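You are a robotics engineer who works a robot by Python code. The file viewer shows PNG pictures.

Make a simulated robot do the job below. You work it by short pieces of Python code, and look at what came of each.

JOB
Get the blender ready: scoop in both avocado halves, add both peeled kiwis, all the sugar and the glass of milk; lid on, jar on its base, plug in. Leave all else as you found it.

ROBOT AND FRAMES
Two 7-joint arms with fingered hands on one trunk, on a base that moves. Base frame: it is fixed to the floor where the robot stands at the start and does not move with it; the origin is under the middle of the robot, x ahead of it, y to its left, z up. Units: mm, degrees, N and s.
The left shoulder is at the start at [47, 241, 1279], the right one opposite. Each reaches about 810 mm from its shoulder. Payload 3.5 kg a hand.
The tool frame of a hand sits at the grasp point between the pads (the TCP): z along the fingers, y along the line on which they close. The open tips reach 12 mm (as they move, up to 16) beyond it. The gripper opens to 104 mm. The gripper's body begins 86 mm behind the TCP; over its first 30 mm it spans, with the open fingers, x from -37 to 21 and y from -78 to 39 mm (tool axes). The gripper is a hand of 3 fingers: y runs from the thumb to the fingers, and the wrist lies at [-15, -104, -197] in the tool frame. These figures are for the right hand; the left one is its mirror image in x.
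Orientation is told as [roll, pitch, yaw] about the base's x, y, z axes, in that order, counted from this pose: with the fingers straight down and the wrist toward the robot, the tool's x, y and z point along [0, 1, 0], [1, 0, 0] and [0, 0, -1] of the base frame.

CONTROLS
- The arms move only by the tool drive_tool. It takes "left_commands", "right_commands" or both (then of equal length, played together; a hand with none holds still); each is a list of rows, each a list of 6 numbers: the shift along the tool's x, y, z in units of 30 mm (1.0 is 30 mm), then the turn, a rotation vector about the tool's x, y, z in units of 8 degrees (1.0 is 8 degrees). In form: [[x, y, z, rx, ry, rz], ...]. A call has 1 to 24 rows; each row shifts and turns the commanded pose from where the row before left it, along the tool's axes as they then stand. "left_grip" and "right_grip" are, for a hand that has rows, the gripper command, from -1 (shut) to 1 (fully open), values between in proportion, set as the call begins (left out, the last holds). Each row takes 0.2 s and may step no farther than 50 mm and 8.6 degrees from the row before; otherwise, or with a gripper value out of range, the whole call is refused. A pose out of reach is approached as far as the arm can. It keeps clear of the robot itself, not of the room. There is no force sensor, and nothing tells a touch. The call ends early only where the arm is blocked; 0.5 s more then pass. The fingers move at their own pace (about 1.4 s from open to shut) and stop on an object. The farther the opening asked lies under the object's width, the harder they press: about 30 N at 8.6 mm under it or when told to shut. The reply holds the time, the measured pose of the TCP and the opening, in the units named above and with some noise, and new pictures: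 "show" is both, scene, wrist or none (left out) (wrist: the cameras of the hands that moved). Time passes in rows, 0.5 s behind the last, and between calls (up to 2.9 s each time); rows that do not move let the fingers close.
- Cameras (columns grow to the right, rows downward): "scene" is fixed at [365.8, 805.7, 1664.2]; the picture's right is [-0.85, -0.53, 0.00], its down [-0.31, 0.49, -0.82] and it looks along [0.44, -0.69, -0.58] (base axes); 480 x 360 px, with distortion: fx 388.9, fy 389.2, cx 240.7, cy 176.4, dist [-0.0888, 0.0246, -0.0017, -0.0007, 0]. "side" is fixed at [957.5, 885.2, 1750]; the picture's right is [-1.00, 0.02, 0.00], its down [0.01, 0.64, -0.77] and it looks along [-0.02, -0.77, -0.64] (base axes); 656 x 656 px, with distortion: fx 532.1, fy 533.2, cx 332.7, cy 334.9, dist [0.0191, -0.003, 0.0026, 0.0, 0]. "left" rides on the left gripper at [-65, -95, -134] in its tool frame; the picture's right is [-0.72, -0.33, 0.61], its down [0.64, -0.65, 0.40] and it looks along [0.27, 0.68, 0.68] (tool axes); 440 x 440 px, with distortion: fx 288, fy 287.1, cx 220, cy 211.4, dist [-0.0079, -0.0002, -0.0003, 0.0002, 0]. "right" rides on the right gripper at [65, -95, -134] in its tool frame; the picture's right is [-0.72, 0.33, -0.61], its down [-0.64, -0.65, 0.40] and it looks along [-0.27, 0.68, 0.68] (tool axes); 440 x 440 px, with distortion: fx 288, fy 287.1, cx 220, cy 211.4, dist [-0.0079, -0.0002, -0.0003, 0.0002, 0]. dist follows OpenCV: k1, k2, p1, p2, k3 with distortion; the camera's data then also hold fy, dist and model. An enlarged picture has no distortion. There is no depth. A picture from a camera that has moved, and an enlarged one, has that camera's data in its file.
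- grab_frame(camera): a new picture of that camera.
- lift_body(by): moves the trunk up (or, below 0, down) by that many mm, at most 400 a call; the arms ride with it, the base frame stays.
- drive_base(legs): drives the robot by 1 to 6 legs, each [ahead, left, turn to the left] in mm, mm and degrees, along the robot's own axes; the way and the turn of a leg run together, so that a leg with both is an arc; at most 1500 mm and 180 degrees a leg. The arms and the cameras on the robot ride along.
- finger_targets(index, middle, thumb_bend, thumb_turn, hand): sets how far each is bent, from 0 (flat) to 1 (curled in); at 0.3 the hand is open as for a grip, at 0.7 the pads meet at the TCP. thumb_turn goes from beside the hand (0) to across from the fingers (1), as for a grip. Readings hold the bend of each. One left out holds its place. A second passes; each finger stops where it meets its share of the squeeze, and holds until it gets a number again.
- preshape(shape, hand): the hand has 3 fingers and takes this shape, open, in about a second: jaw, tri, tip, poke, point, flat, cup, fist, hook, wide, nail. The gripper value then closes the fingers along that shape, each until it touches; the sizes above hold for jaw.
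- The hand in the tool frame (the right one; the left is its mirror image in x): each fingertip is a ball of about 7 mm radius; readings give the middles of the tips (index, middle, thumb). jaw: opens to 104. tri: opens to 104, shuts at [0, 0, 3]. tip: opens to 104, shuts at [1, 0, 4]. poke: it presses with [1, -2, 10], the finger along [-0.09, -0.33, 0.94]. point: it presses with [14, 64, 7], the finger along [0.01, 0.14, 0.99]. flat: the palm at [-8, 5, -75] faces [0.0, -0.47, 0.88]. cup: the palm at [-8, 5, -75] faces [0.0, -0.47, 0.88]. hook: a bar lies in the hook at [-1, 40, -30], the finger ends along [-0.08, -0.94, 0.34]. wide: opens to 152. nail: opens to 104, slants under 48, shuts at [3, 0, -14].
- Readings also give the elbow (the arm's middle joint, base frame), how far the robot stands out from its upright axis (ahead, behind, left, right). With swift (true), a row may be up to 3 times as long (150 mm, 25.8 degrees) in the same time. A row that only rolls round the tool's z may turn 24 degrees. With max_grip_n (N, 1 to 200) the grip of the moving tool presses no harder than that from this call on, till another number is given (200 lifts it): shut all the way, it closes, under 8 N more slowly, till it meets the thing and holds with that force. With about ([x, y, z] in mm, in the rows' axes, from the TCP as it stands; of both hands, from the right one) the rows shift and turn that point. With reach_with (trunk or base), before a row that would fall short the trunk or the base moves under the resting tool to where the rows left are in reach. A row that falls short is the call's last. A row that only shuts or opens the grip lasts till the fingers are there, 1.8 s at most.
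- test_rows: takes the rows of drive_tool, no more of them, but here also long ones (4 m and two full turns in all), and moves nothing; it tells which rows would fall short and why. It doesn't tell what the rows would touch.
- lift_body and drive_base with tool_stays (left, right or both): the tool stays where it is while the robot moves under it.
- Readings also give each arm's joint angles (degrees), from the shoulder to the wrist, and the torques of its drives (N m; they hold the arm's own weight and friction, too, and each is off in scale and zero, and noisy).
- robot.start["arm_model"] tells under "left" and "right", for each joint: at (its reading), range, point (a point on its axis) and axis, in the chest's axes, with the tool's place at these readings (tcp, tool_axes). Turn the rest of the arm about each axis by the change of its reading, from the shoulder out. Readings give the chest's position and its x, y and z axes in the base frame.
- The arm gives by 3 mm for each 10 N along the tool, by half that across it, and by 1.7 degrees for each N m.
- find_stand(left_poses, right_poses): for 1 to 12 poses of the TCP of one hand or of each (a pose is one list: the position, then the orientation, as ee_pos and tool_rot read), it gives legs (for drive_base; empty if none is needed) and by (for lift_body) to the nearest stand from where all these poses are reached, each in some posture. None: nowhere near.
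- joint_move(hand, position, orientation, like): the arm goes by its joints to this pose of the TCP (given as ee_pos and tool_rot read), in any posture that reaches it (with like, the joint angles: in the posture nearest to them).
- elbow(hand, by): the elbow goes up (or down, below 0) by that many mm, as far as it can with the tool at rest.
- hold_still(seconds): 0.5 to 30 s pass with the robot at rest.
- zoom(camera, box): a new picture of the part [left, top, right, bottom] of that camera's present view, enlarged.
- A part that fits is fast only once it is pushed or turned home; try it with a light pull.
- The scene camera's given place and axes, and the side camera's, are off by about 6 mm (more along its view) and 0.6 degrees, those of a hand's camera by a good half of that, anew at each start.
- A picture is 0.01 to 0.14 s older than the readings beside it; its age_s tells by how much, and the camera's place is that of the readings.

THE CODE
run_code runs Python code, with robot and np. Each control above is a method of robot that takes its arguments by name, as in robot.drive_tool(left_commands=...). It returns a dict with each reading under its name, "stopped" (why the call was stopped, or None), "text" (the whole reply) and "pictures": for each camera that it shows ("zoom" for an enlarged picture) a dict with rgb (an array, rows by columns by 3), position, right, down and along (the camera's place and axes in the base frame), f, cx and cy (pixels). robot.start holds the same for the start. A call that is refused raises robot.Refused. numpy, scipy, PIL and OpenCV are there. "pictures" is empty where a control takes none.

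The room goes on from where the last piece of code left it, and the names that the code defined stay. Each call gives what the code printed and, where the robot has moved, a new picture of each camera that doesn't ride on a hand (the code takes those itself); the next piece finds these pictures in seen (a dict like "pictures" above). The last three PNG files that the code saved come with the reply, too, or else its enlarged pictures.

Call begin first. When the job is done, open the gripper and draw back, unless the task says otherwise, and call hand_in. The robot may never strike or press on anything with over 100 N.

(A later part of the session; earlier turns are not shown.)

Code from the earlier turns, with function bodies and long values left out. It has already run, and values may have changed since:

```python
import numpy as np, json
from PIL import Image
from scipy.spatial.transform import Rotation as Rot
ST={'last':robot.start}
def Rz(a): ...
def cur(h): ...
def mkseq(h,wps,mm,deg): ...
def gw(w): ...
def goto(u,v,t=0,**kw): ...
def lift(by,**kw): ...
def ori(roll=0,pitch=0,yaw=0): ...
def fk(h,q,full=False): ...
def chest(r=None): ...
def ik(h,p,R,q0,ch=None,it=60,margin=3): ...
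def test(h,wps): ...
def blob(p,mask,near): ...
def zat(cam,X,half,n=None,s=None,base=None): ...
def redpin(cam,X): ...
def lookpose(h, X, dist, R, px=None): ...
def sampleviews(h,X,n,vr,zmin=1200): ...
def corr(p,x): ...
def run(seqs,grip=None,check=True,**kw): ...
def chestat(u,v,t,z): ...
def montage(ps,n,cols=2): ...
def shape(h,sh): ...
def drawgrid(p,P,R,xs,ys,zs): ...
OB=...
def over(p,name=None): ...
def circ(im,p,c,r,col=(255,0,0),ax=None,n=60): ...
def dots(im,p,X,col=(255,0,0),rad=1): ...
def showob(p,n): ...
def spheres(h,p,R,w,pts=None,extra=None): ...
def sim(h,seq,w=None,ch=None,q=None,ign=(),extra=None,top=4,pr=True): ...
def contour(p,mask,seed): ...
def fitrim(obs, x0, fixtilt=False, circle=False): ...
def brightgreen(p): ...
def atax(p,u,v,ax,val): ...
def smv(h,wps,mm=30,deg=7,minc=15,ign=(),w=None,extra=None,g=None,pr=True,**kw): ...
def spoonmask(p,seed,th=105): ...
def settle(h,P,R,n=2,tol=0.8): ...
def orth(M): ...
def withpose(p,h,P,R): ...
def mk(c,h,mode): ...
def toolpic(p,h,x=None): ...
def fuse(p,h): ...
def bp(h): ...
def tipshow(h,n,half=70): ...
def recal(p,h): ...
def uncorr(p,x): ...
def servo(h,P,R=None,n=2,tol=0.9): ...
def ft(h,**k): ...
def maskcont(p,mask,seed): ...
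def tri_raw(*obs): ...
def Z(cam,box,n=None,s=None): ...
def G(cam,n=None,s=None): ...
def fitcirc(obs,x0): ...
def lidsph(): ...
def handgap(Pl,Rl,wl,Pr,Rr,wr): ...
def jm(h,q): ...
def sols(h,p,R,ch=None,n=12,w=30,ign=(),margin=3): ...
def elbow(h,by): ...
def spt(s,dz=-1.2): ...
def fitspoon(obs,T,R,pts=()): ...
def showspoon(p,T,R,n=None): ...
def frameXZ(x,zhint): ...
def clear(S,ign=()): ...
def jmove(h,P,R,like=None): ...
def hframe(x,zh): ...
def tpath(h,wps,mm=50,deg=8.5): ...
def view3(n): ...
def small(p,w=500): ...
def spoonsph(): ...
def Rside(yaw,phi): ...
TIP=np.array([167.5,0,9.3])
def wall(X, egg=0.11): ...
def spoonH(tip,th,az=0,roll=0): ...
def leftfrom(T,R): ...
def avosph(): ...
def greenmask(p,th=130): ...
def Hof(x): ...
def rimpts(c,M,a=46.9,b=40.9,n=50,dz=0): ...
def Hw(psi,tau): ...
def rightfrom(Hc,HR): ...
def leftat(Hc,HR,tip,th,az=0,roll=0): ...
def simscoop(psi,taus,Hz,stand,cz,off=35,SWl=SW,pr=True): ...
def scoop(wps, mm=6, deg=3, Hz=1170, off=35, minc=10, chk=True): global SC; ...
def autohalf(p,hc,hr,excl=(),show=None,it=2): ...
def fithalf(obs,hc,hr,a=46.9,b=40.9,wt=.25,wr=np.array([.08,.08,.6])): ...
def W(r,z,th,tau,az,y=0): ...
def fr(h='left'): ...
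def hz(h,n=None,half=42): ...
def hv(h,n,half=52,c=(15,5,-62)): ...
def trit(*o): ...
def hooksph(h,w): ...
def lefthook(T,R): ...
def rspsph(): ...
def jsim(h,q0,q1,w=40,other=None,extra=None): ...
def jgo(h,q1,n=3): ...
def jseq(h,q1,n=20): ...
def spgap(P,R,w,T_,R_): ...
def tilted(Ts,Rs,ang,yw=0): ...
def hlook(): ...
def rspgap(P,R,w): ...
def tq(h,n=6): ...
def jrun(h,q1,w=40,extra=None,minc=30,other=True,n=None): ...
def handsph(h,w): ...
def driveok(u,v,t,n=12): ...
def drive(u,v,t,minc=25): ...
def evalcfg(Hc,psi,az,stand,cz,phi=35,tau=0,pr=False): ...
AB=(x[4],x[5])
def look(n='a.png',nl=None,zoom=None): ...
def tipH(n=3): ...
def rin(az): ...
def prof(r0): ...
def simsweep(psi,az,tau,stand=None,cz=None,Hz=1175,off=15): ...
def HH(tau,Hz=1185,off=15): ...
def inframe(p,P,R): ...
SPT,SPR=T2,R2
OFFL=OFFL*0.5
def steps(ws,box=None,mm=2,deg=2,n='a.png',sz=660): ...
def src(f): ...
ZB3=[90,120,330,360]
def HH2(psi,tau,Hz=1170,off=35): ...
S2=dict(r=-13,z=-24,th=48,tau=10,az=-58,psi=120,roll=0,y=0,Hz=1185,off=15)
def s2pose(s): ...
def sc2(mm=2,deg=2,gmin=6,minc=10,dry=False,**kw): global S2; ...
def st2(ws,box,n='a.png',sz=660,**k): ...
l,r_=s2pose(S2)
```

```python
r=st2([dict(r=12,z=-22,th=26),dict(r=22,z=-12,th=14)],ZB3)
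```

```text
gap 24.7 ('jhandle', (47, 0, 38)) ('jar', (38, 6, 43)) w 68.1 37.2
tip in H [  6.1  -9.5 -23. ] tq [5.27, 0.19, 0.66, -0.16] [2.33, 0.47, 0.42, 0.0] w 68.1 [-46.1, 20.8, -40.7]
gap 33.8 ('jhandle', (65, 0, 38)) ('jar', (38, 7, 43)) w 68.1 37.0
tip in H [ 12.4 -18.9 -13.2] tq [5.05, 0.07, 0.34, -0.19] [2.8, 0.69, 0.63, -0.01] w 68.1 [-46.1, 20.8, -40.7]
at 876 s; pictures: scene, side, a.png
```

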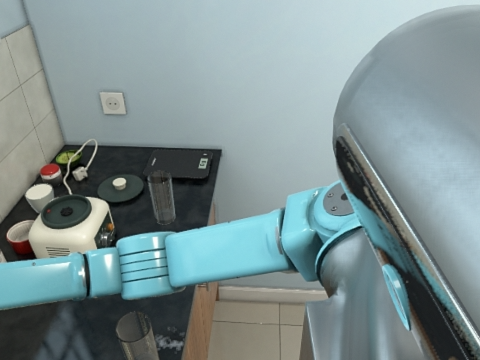

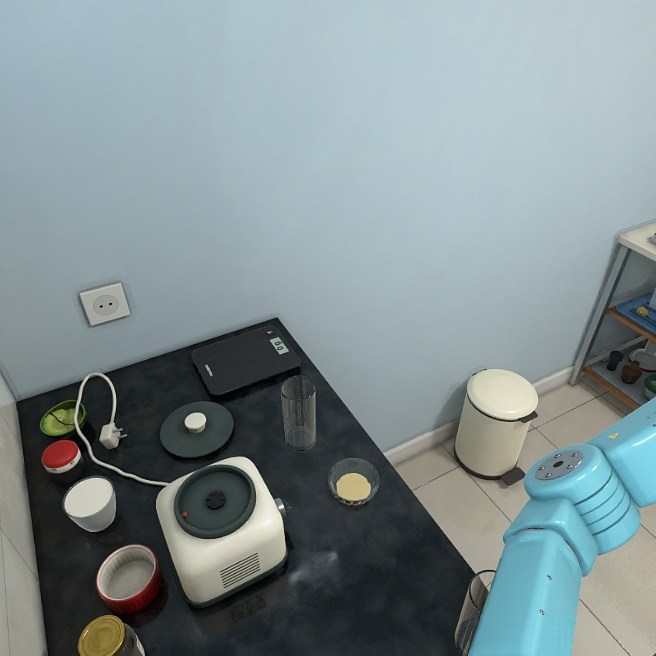

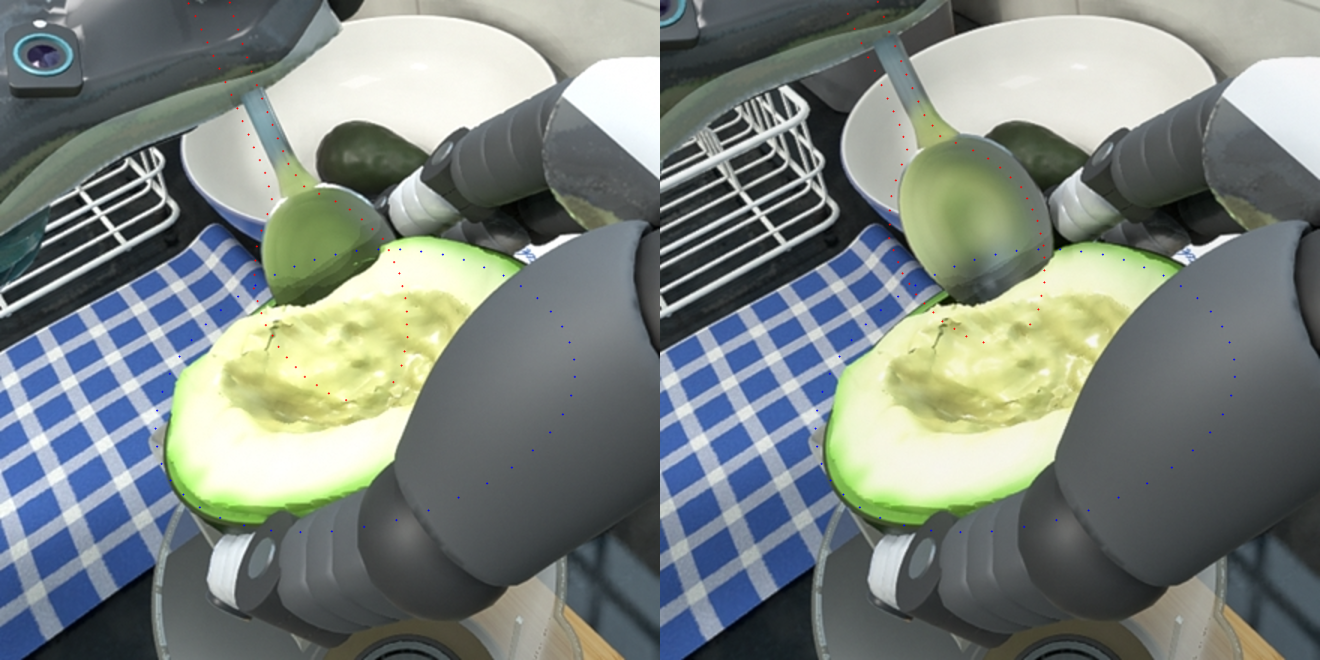

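```python
sc2(r=30,z=5,th=0,mm=4,deg=3); sc2(r=34,z=22,th=0,mm=4,deg=3)
r=look('a.png',None,[110,170,310,370]); pa=Z('right',[90,20,310,240]); showspoon(pa,r[2],r[3],'b.png')
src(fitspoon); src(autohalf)
```

```text
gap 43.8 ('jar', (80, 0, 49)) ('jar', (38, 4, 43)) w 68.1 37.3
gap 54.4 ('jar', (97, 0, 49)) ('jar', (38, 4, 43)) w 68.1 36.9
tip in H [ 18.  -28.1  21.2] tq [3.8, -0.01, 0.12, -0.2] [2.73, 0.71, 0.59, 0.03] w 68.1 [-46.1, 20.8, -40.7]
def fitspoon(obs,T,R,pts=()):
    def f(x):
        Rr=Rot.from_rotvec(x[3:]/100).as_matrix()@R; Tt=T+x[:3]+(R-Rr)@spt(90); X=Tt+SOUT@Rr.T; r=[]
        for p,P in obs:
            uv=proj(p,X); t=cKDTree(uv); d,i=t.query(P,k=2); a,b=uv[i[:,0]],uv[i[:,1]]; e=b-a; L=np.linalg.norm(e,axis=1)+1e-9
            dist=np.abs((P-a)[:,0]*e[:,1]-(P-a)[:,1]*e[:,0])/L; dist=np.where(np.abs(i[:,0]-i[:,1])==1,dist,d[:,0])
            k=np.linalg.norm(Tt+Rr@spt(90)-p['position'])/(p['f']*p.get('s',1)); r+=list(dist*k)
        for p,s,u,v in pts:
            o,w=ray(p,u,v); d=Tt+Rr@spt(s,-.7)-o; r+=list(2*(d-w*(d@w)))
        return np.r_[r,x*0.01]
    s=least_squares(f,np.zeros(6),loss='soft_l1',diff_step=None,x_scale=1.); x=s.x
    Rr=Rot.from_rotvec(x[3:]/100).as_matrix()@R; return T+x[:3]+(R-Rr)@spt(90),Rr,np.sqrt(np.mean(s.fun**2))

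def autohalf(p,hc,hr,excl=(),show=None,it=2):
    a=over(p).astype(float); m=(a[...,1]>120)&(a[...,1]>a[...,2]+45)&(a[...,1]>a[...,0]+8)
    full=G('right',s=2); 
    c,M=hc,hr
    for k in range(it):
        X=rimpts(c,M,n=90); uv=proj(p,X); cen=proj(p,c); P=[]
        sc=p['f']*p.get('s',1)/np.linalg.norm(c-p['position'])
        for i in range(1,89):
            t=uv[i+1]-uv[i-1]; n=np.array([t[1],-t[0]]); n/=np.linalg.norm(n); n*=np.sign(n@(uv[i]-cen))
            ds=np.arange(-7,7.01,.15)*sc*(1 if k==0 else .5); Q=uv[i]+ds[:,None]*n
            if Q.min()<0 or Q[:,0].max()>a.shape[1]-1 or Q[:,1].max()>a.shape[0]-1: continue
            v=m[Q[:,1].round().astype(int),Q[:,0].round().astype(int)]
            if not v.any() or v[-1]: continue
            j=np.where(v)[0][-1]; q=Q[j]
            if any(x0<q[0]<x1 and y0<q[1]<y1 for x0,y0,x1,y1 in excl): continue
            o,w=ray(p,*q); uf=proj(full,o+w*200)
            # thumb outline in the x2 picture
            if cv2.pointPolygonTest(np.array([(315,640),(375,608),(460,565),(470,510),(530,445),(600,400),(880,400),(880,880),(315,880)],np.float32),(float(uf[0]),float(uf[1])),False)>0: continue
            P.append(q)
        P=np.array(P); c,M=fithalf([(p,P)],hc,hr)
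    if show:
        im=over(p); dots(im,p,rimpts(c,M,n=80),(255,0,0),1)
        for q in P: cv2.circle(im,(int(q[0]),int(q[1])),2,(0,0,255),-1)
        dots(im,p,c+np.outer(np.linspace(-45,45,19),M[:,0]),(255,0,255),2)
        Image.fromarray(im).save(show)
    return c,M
at 879 s; pictures: scene, side, a.png, b.png
```

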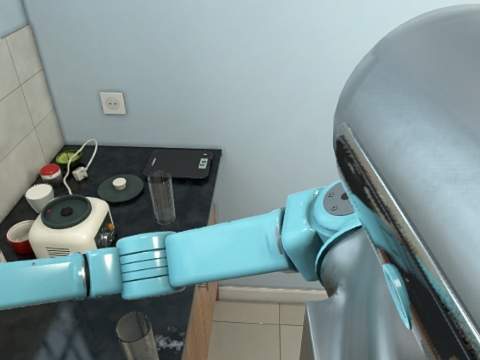

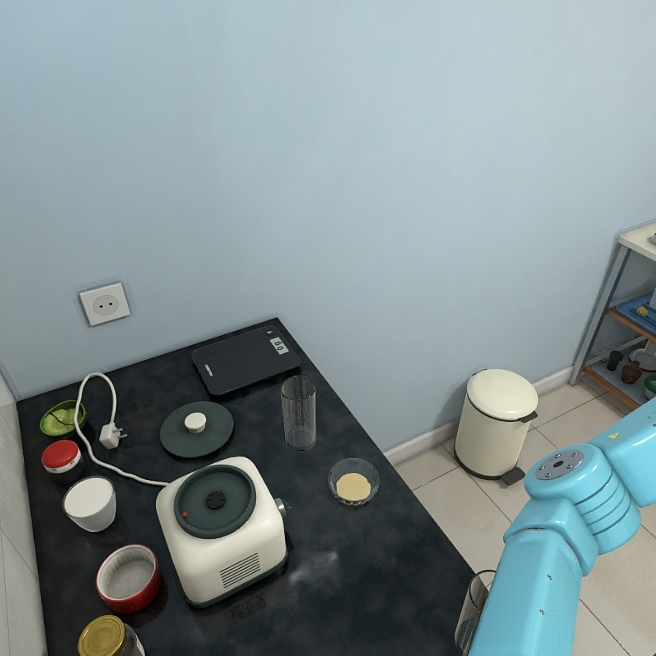

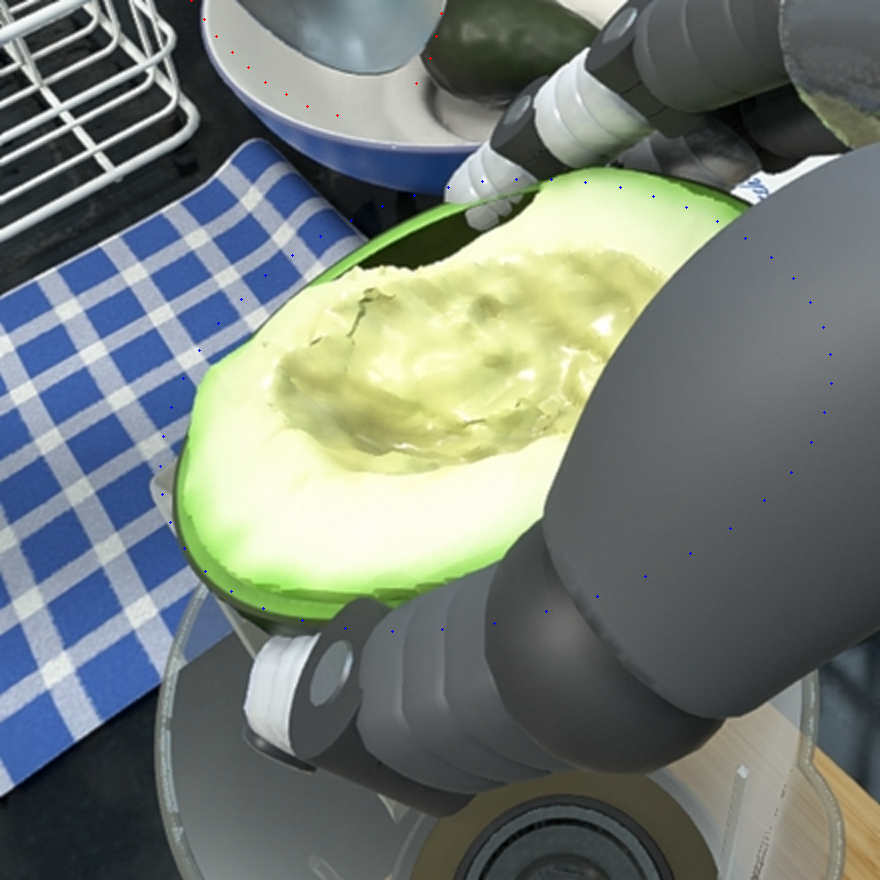

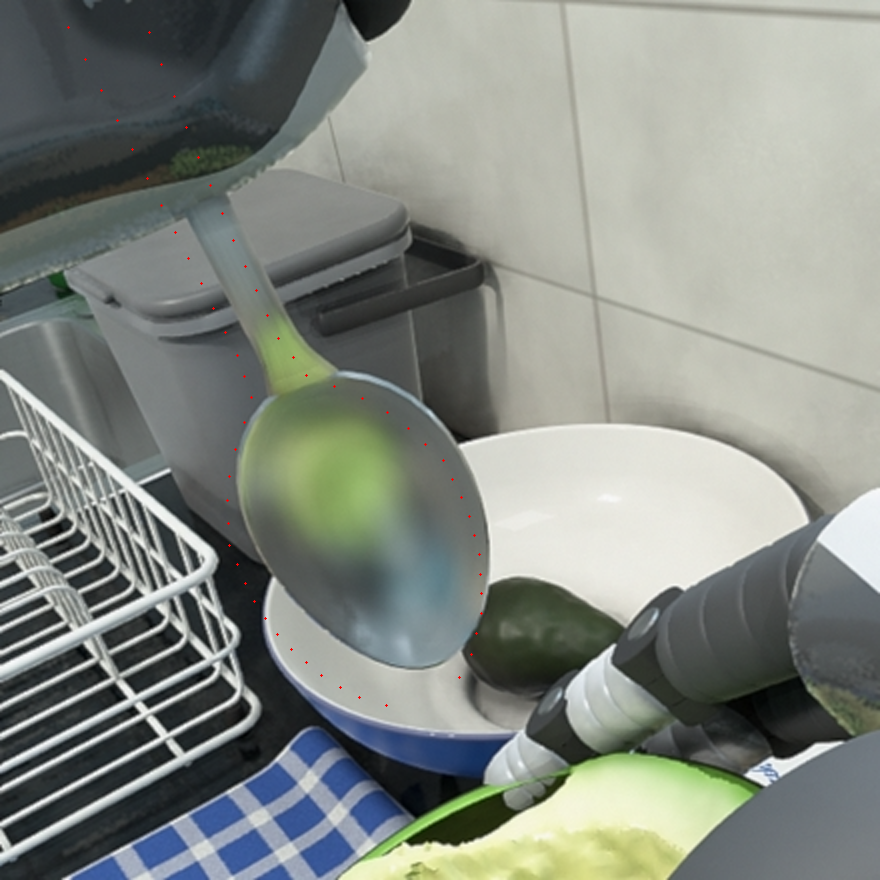

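```python
p=Z('side',[30,385,100,455],'a.png'); p=Z('right',[140,195,250,305],'b.png'); p=Z('right',[140,250,250,360],'c.png')
```

```text
at 879 s; pictures: a.png, b.png, c.png
```

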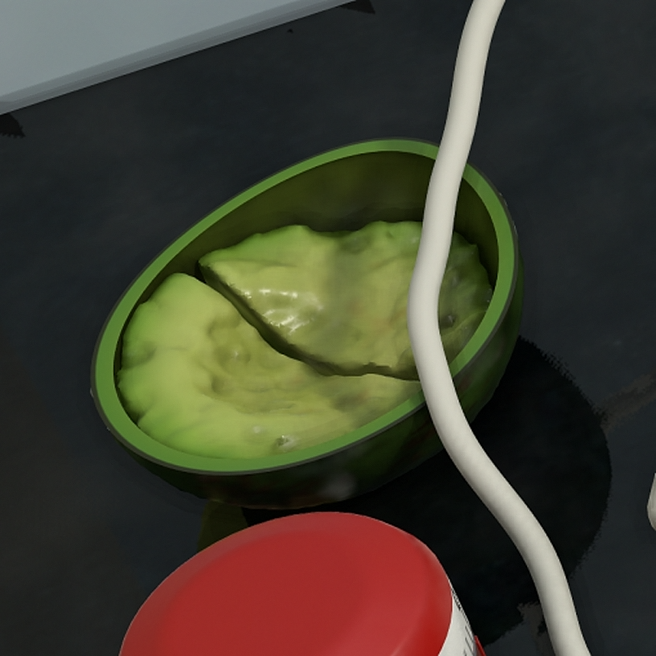

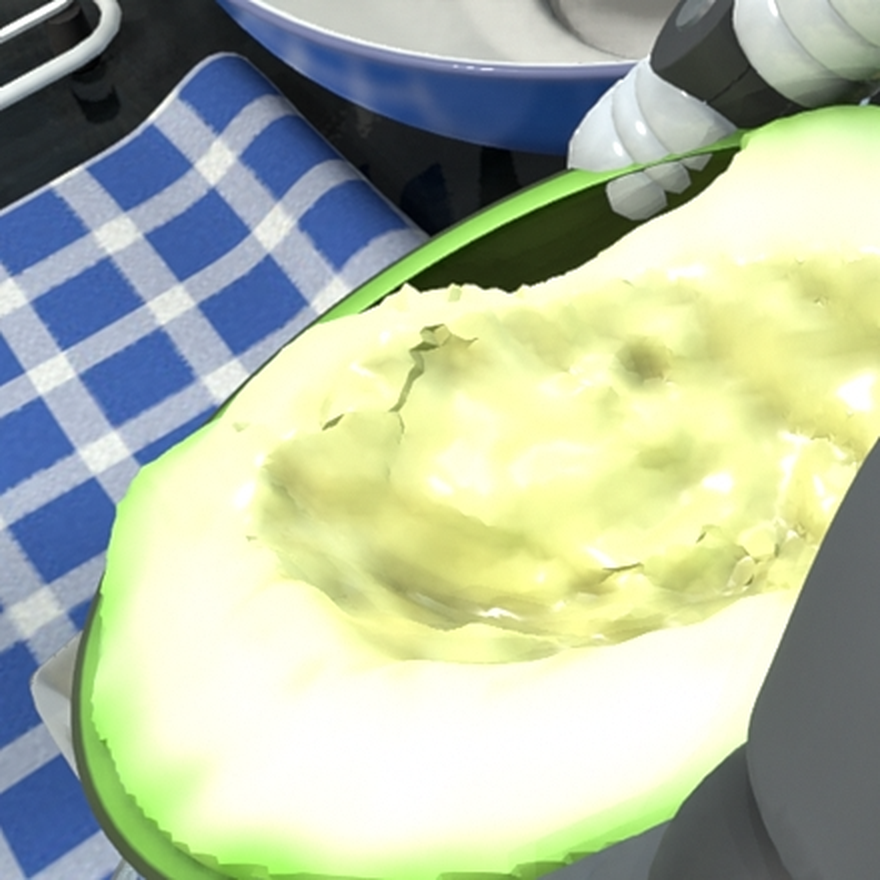

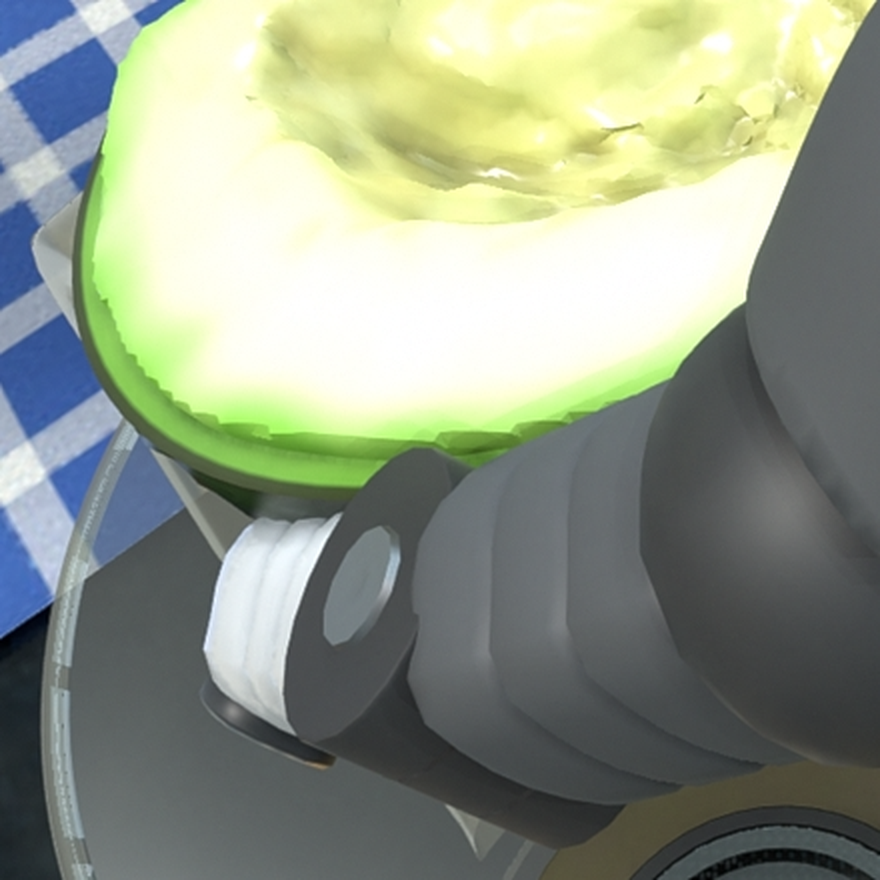

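```python
def armgap(l,ql,r_,qr,ch=None,wr=70):
    ql,e1,a1,p1=ik('left',*l,ql,ch); qr,e2,a2,p2=ik('right',*r_,qr,ch)
    A=spheres('left',*l,0,p1); B=spheres('right',*r_,wr,p2)
    D=np.linalg.norm(A[:,None,:3]-B[None,:,:3],axis=2)-A[:,3:4]-B[None,:,3]; i=np.unravel_index(D.argmin(),D.shape); return round(float(D.min())),(int(i[0]),int(i[1]))
PROF=[(32,8,-15),(32,-4,-15),(28,-18,-5),(20,-26,12),(8,-30,28),(-5,-30,45),(-14,-22,52),(-18,-10,65)]
def trial(psi,az,tau=10,Hz=1185,off=15,ch=None):
    s=dict(S2); s.update(psi=psi,az=az,tau=tau,Hz=Hz,off=off); out=[]; 
    Ls=[]
    for r_,z_,th in PROF:
        s.update(r=r_,z=z_,th=th); l,rr=s2pose(s); Ls.append(l)
    e2,b2,qr=sim('right',mkseq('right',[rr],15,5),w=70,extra=avosph(),pr=False,ch=ch)
    e1,b1,ql=sim('left',mkseq('left',Ls[:1],15,5),w=0,extra=spoonsph(),pr=False,ch=ch)
    em=0;bm=999
    for l in Ls:
        e,b,ql=sim('left',[l],w=0,q=ql,extra=spoonsph(),pr=False,ch=ch); em=max(em,e); bm=min(bm,b[0][1][0]); out.append(armgap(l,ql,rr,qr,ch)[0])
    print(psi,az,tau,'R err',round(e2),b2[0],qr.round(),'L err',round(em),bm,out)
for psi,az in ((120,-58),(62,0),(30,30),(15,45),(0,60),(20,60),(40,60),(0,75),(20,75),(-20,80),(0,90)):
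    trial(psi,az)
```

```text
120 -58 10 R err 0 ('jar', (38, 0, 43)) [ 63.  13. -41.  60.  87. -68.  12.] L err 0 29 [45, 35, 29, 29, 25, 19, 16, 14]
62 0 10 R err 0 ('jar', (38, 11, 43)) [ 47.  15. -47. 107.  13. -76. 101.] L err 0 54 [52, 48, 46, 45, 39, 34, 31, 31]
30 30 10 R err 0 ('jar', (38, 17, 43)) [  47.   -2.  -54.   99.  -17. -102.  123.] L err 0 56 [7, 13, 29, 34, 30, 24, 22, 21]
15 45 10 R err 0 ('jar', (38, 20, 43)) [  50.  -10.  -55.   88.  -26. -111.  131.] L err 0 56 [-19, -10, 9, 24, 25, 19, 16, 15]
0 60 10 R err 16 ('jar', (38, 23, 43)) [  49.  -20.  -49.   74.  -38. -112.  137.] L err 0 57 [-33, -32, -19, -2, 8, 14, 11, 10]
20 60 10 R err 0 ('jar', (38, 19, 43)) [  49.   -7.  -55.   92.  -23. -108.  129.] L err 0 57 [-33, -32, -19, -2, 8, 14, 11, 10]
40 60 10 R err 0 ('jar', (38, 15, 43)) [ 47.   4. -52. 104.  -9. -94. 117.] L err 0 57 [-33, -32, -19, -2, 8, 14, 11, 10]
0 75 10 R err 16 ('jar', (38, 23, 43)) [  49.  -20.  -49.   74.  -38. -112.  137.] L err 0 57 [-60, -67, -61, -41, -25, -13, -15, -10]
20 75 10 R err 0 ('jar', (38, 19, 43)) [  49.   -7.  -55.   92.  -23. -108.  129.] L err 0 57 [-58, -67, -61, -41, -25, -13, -15, -10]
-20 80 10 R err 74 ('jar', (38, 27, 43)) [  77.  -20.  -77.   43.   14. -112.  169.] L err 0 57 [-89, -91, -74, -52, -35, -21, -23, -17]
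0 90 10 R err 16 ('jar', (38, 23, 43)) [  49.  -20.  -49.   74.  -38. -112.  137.] L err 0 57 [-86, -89, -74, -70, -53, -33, -33, -26]
at 879 s; pictures: none, as the robot has not moved
```

```python
PA1=pa; B1=G('left')
PT1=np.array([(187,213),(215,268),(240,320),(262,365),(228,197),(255,255),(283,310),(310,350),(255,415),(240,450),(238,490),(248,535),(270,577),(305,620),(345,648),(385,664),(420,667),(450,658),(472,635),(486,595),(489,550),(482,500),(463,452),(430,410),(390,383),(355,372)],float)
sc2(psi=62,az=0,r=40,z=20,th=0,mm=6,deg=4)
r=look('a.png',None,[70,170,290,390]); PA2=Z('right',[0,60,240,300]); showspoon(PA2,r[2],r[3],'b.png'); B2=r[1]
```

```text
gap 68.6 ('jar', (104, 13, 49)) ('jar', (38, 14, 43)) w 67.5 36.9
tip in H [41.5 -1.6 18.9] tq [3.32, -0.11, 0.13, -0.16] [3.29, -0.74, 0.92, 0.03] w 67.5 [-46.1, 20.8, -40.7]
at 882 s; pictures: scene, side, a.png, b.png
```

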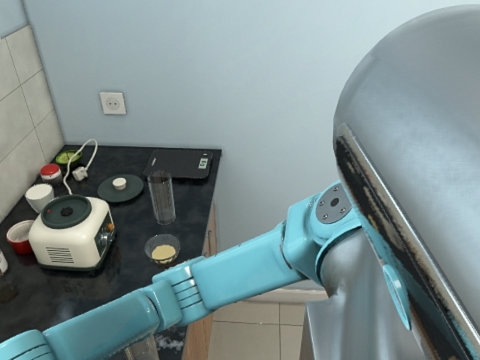

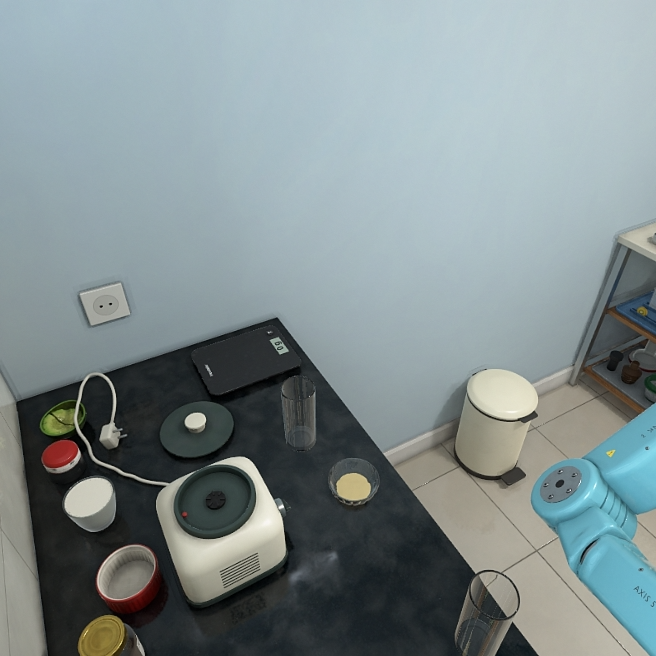

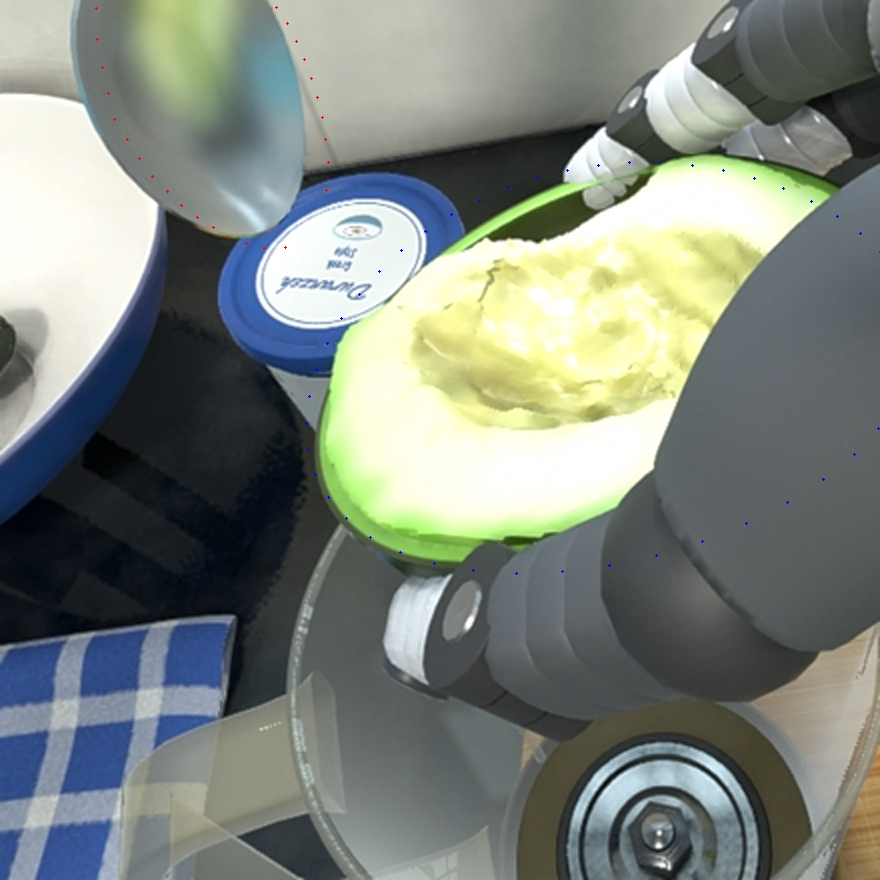

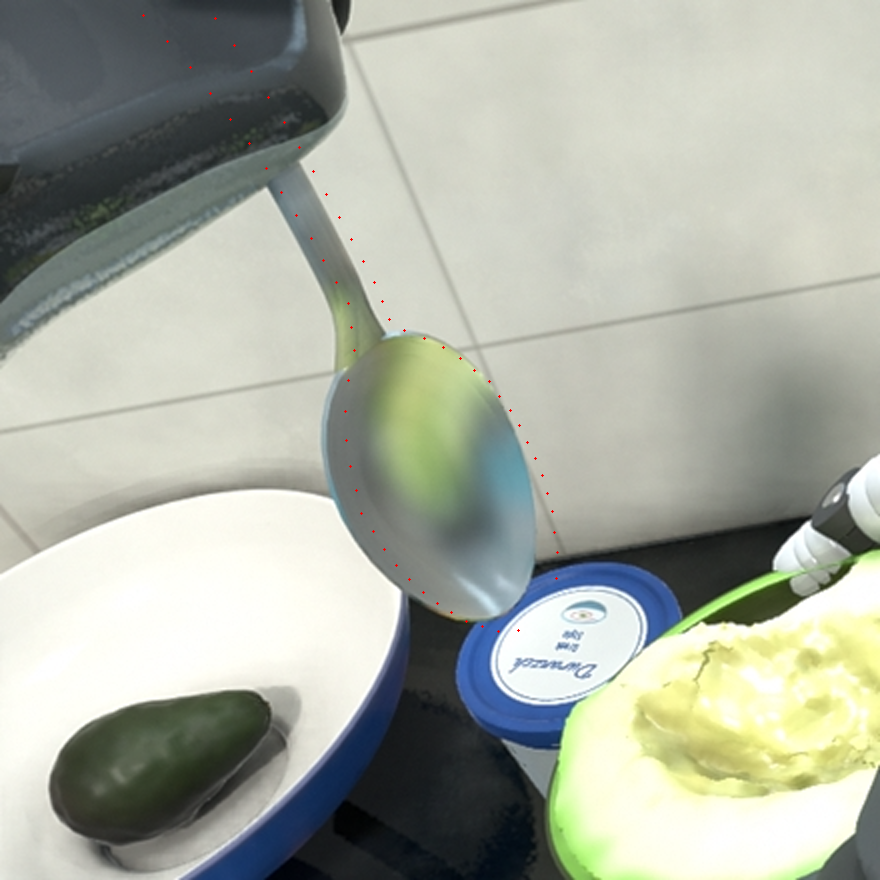

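```python
PT2=np.array([(268,187),(295,235),(320,283),(333,320),(301,163),(330,220),(355,275),(375,315),(330,392),(322,435),(328,485),(350,535),(385,578),(420,603),(455,618),(490,619),(518,603),(532,570),(536,520),(527,460),(505,405),(475,365),(440,340),(410,332)],float)
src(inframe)
def refit(views):
    global SPT,SPR
    obs=[(inframe(p,b['P'],b['R']),P) for p,b,P in views]
    T,R,e=fitspoon(obs,SPT,SPR); print('res',e,'dT',T-SPT,'tip',T+R@TIP,'old',SPT+SPR@TIP,'drot',np.degrees(Rot.from_matrix(SPR.T@R).as_rotvec())); return T,R
T_,R_=refit([(PA1,B1,PT1),(PA2,B2,PT2)])
p=Z('right',[150,270,230,350],'a.png')
```

```text
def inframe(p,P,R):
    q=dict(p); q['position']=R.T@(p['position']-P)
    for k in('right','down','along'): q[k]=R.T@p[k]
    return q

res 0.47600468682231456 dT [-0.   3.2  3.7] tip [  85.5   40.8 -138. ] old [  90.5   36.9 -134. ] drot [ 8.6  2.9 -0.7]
at 882 s; pictures: a.png
```

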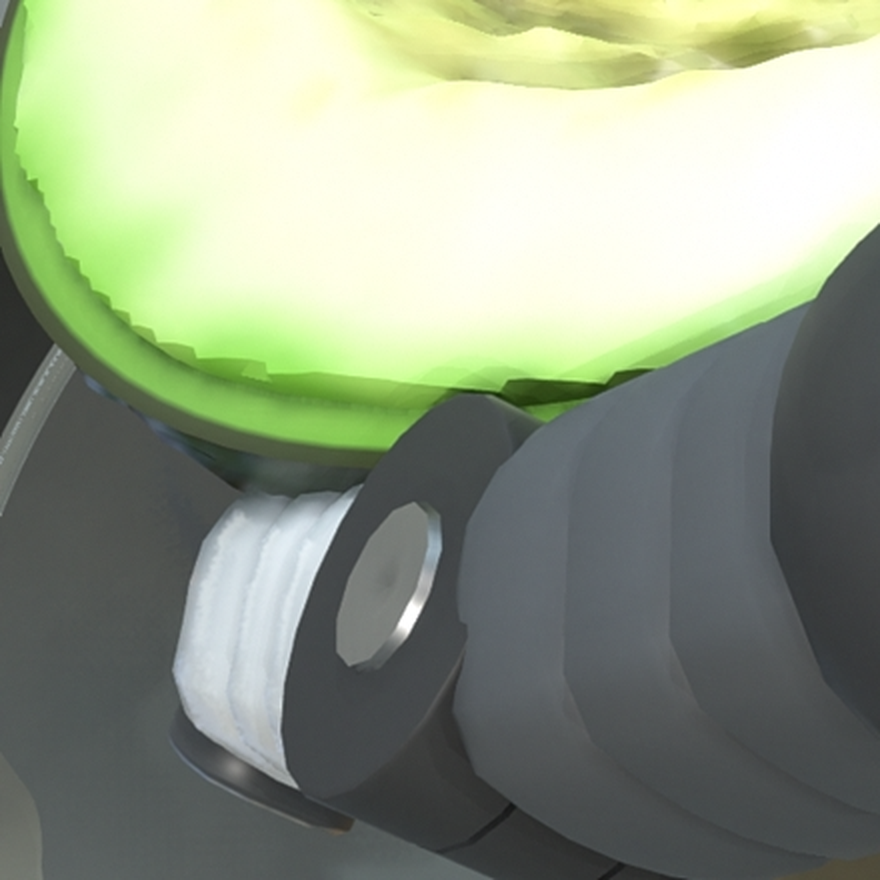

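```python
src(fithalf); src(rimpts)
SPT,SPR=T_,R_
pa,b,T,R,hc,hr=r
PR=np.array([(450,247),(490,218),(530,197),(565,183),(740,157),(790,167),(835,186),(320,420),(316,450),(322,485),(340,517),(370,543),(410,560),(450,563)],float)
c,M=fithalf([(pa,PR)],hc,hr)
print(hr.T@(c-hc),np.degrees(Rot.from_matrix(hr.T@M).as_rotvec()))
im=over(pa); dots(im,pa,rimpts(c,M,*AB),(255,0,0),2); Image.fromarray(im).save('a.png')
```

```text
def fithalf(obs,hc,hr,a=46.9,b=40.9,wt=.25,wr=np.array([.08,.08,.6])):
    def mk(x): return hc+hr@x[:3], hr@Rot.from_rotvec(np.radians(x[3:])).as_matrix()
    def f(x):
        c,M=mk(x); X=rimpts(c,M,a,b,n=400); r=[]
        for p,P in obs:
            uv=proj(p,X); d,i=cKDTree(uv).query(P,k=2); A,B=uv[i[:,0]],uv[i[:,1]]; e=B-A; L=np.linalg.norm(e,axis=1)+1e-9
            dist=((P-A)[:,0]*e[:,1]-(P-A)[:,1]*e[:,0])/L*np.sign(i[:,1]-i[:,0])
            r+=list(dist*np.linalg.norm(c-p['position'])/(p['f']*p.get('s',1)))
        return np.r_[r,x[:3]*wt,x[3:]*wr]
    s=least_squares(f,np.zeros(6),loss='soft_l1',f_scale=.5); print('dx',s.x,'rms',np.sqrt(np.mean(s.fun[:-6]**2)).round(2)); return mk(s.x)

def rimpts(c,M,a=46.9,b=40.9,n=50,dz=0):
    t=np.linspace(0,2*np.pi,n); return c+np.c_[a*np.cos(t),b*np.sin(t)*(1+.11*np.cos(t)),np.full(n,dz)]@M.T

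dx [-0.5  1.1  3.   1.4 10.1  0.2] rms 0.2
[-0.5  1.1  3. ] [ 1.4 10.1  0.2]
at 882 s; pictures: a.png
```

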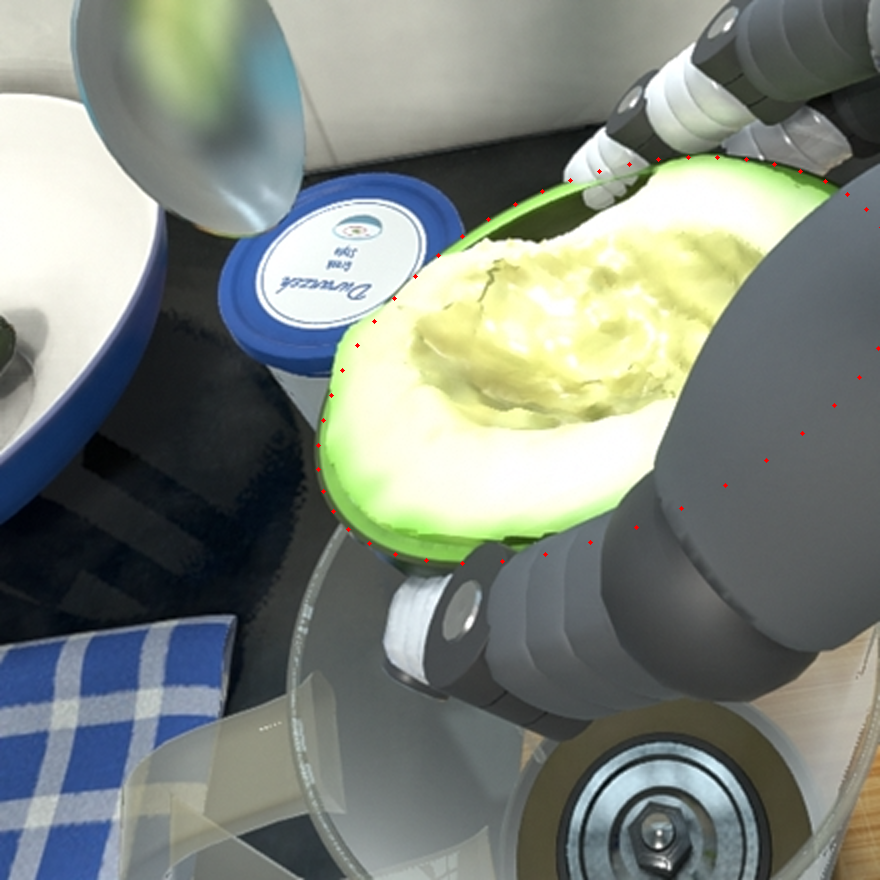

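```python
a=G('right'); HT=a['R'].T@(c-a['P']); HRt=a['R'].T@M; print(HT,HRt.round(2))
PROF=[(37,8,-12),(37,8,-6),(37,8,0),(36,-4,-8),(30,-18,0),(20,-26,12),(8,-30,28),(-5,-30,45),(-14,-22,52),(-18,-10,65)]
for psi,az in ((30,32),(25,40),(25,47),(20,55)):
    trial(psi,az,tau=15)
print(spheres('right',np.zeros(3),np.eye(3),68)[-8:].round())
```

```text
[  5.7  -0.1 -13.9] [[ 0.3  0.   0.9]
 [ 0.  -1.   0. ]
 [ 0.9  0.  -0.3]]
30 32 15 R err 0 ('jar', (35, 6, 43)) [ 44.  -0. -55. 101. -22. -97. 125.] L err 0 56 [3, 11, 18, 11, 22, 32, 30, 24, 21, 20]
25 40 15 R err 0 ('jar', (35, 7, 43)) [  45.   -3.  -56.   97.  -25. -101.  128.] L err 0 57 [-15, -8, -1, -6, 6, 18, 27, 21, 19, 18]
25 47 15 R err 0 ('jar', (35, 7, 43)) [  45.   -3.  -56.   97.  -25. -101.  128.] L err 0 57 [-30, -24, -17, -19, -6, 7, 12, 14, 10, 11]
20 55 15 R err 0 ('jar', (35, 8, 43)) [  46.   -6.  -56.   93.  -28. -104.  131.] L err 0 57 [-42, -38, -33, -30, -17, -15, -11, -7, -11, -9]
[[  -8.   15.  -88.   22.]
 [  -8.  -10. -100.   26.]
 [ -10.  -40. -118.   30.]
 [ -15.  -62. -140.   38.]
 [ -15.  -83. -168.   40.]
 [ -15. -104. -197.   50.]
 [  69. -105. -144.   23.]
 [  30.  -85. -140.   14.]]
at 882 s; pictures: none, as the robot has not moved
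```

```python
s=dict(S2); s.update(r=110,z=70,th=10,az=-20,psi=82,tau=15); lA,_=s2pose(s)
sim('left',mkseq('left',[lA],15,5),w=0,extra=spoonsph()); 
for psi in (62,80,100,120):
    seq=[rightfrom(*HH2(psi,t,np.interp(t,[15,90],[1185,1155]),15)) for t in (15,40,70,100,125)]
    e,b,q=sim('right',mkseq('right',seq,15,5),w=70,extra=avosph(),top=2)
    print(psi,[handgap(*lA,0,*x,70)[0] for x in seq])
```

```text
left ikerr 0.3 q [  47.7   24.1  -34.5   86.9  -29.7    0.5 -133.6] elb [  -7.7 1504.6 1179.2] [('jar', (106, 0, 49)), ('jhandle', (119, 0, 49)), ('spout', (129, 0, 49)), ('rack0', (140, 7, 58))]
right ikerr 83.5 q [  91.7  -20.  -108.2   39.1   57.3 -112.    58.6] elb [  49.7 1044.2 1348.5] [('jar', (14, 18, 42)), ('spout', (22, 23, 42))]
62 [157.5, 111.9, 35.6, 1.4, -61.8]
right ikerr 46.2 q [  80.4  -20.   -86.9   39.4   21.4 -112.    41.2] elb [  43.9 1045.4 1305.8] [('jar', (14, 20, 42)), ('spout', (19, 24, 42))]
80 [168.1, 141.9, 70.2, 19.0, -31.6]
right ikerr 0.0 q [  86.   -17.4  -99.2   50.6   31.3 -100.6   38.3] elb [  52.9 1032.7 1325.2] [('jar', (14, 24, 42)), ('spout', (18, 29, 42))]
100 [163.3, 161.5, 108.9, 60.9, 12.5]
right ikerr 0.0 q [ 86.4  -4.2 -98.4  74.5  25.7 -93.   33.6] elb [  72.6  966.  1325.8] [('jar', (14, 28, 42)), ('spout', (18, 32, 42))]
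120 [154.5, 146.4, 131.7, 106.5, 67.4]
at 882 s; pictures: none, as the robot has not moved
```

```python
smv('left',[lA],10,4,w=0,extra=spoonsph())
def tilt(psi,taus,off=15,mm=6,deg=4,Hz=None):
    seq=[rightfrom(*HH2(psi,t,Hz or np.interp(t,[15,90],[1185,1158]),off)) for t in taus]
    smv('right',seq,mm,deg,w=70,extra=avosph(),minc=8)
tilt(120,[15]); tilt(120,[40,70]); a1=G('right'); print(ST['last']['right_gripper_width'])
tilt(120,[95]); robot.hold_still(seconds=1); a2=G('right'); fr('right')
Image.fromarray(np.hstack([small(a1['rgb'],660),small(a2['rgb'],660)])).save('a.png')
```

```text
left ikerr 0.2 q [  47.7   24.1  -34.6   86.9  -29.7    0.5 -133.6] elb [  -7.6 1504.5 1179.3] [('jar', (105, 0, 49)), ('jhandle', (119, 0, 49)), ('spout', (127, 0, 49)), ('rack0', (140, 11, 58))]
right ikerr 0.0 q [ 63.3  14.  -43.6  57.3  96.1 -64.8   8. ] elb [  46.7  861.7 1234.6] [('jar', (35, 14, 43)), ('spout', (38, 14, 43)), ('jhandle', (79, 14, 41)), ('glassA', (84, 0, 52))]
right ikerr 0.0 q [ 77.3  13.4 -68.   77.3  54.6 -72.8  28.5] elb [  67.5  871.7 1292.4] [('jar', (24, 14, 41)), ('spout', (27, 14, 41)), ('jhandle', (67, 14, 42)), ('glassA', (129, 0, 52))]
63.7
right ikerr 0.0 q [ 82.6   7.  -81.   79.2  39.2 -82.   32.9] elb [  74.3  907.3 1313.2] [('jar', (17, 6, 42)), ('spout', (22, 6, 41)), ('jhandle', (65, 3, 42)), ('kbowl', (143, 6, 42))]
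63.5 [[6.5, 43.6, 3.7], [-10.4, 38.6, 4.0], [0.0, -38.0, 3.0]] [0.42, 0.46, 0.47, 1.0]
at 895 s; pictures: scene, side, a.png
```

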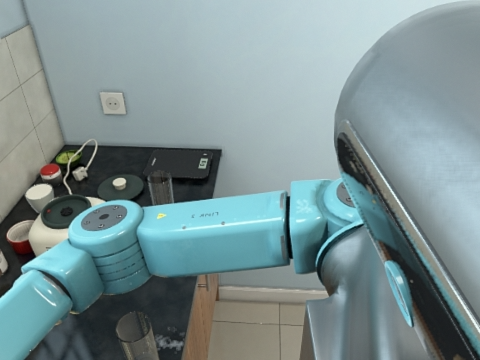

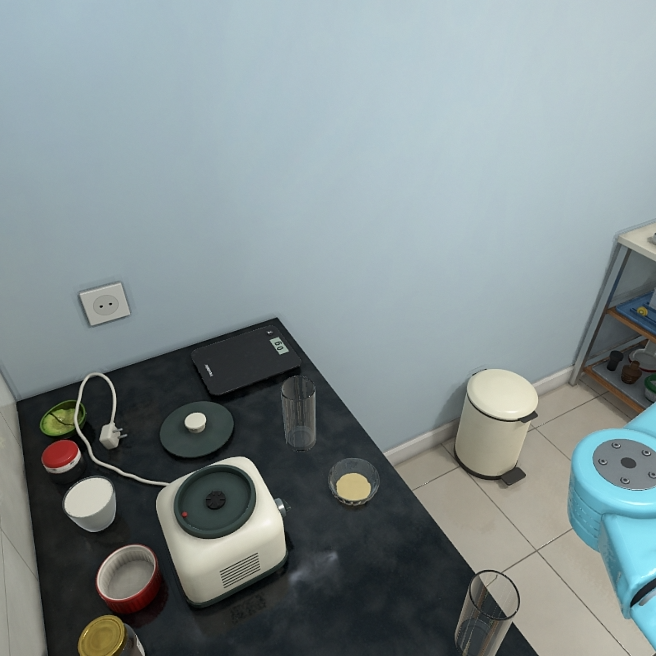

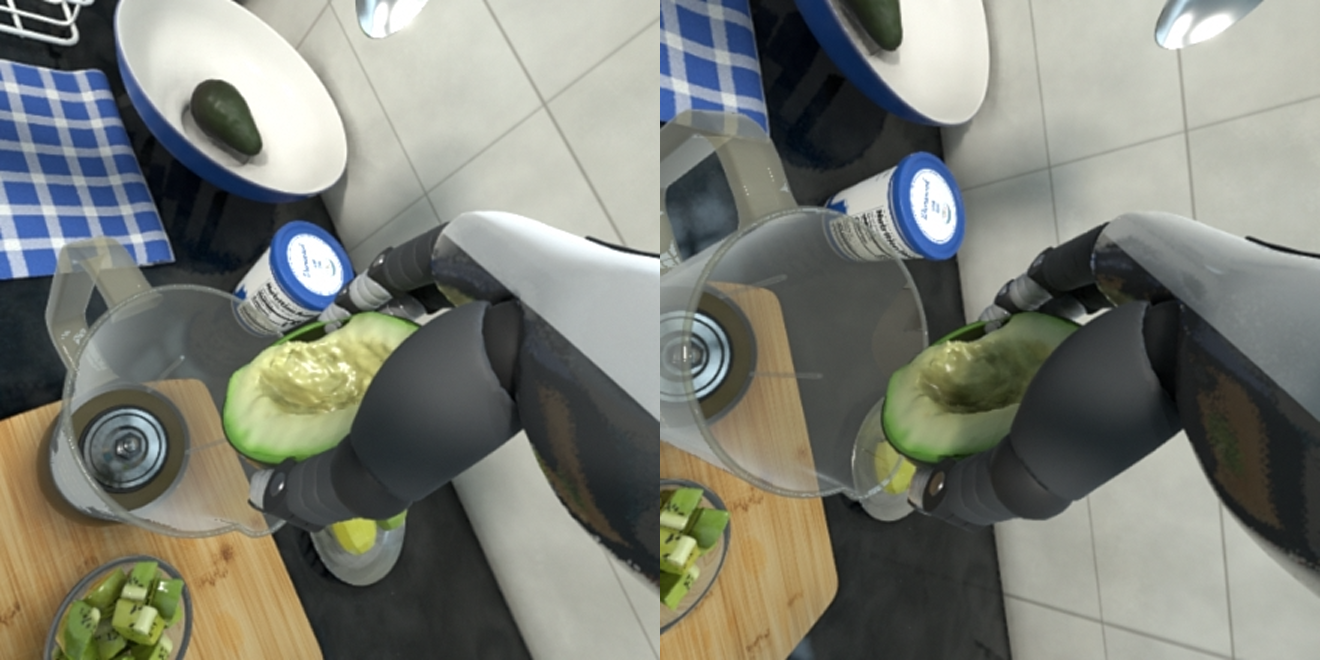

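```python
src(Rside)
HRo=Hw(120,15); seq0=[rightfrom(*HH2(120,t,np.interp(t,[15,90],[1185,1158]),15)) for t in (70,40,15)]
for hd in (40,60,80,100,120):
  for pit in (39,45):
    Rr=Rside(hd,pit); Pd=np.array([305,959,918+34])-Rr@HT
    seq=seq0+[(np.array([Pd[0],Pd[1]+60,1170]),Rr),(Pd+[0,0,120],Rr),(Pd+[0,0,2],Rr)]
    print(hd,pit,Pd.round(),end=' '); sim('right',mkseq('right',seq,15,5),w=64,top=4,ign=('avo1',))
print(list(OB.keys()))
```

```text
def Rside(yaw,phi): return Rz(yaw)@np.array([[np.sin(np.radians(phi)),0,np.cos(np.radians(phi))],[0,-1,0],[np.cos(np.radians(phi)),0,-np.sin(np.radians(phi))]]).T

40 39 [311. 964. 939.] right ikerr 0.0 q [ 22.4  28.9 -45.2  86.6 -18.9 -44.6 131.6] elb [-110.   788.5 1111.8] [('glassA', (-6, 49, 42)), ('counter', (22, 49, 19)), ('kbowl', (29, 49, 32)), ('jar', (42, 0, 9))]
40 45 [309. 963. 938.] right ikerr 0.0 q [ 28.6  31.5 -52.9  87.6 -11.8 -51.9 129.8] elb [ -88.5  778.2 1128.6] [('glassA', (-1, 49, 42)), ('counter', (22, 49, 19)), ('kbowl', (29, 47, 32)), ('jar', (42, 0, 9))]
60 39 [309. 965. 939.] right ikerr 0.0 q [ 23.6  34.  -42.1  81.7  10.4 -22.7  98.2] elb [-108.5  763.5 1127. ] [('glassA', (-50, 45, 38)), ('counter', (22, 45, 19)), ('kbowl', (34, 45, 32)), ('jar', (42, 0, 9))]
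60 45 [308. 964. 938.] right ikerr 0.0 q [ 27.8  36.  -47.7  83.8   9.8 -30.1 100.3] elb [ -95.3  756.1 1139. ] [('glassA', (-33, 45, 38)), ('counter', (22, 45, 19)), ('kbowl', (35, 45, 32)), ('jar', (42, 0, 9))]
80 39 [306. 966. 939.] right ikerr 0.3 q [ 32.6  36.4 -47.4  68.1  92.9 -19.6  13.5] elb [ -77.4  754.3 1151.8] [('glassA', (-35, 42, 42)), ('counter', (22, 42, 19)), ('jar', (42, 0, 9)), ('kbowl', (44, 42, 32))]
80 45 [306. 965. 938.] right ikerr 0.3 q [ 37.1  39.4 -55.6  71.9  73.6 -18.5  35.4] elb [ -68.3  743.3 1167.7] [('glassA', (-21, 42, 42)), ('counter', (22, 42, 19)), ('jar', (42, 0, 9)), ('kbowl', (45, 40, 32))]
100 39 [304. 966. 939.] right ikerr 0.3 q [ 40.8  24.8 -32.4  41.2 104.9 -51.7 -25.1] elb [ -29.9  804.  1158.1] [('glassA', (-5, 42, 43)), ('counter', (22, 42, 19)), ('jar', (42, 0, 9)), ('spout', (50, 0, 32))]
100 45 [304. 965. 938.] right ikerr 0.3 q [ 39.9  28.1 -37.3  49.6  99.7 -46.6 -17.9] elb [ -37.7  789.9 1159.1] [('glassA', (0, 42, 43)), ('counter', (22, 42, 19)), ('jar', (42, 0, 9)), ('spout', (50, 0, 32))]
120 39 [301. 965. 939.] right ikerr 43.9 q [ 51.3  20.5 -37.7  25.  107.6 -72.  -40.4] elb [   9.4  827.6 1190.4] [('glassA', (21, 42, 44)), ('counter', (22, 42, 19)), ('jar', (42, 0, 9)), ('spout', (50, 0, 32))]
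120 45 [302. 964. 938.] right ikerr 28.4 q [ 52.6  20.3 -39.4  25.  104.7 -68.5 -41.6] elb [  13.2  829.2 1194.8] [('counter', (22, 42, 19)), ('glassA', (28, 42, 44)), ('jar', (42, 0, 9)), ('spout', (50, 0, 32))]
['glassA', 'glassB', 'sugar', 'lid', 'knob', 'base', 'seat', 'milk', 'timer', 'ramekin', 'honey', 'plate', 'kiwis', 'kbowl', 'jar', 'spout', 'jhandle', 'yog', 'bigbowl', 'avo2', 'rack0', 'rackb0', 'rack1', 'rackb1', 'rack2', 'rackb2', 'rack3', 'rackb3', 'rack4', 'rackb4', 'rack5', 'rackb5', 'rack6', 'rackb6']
at 895 s; pictures: none, as the robot has not moved
```

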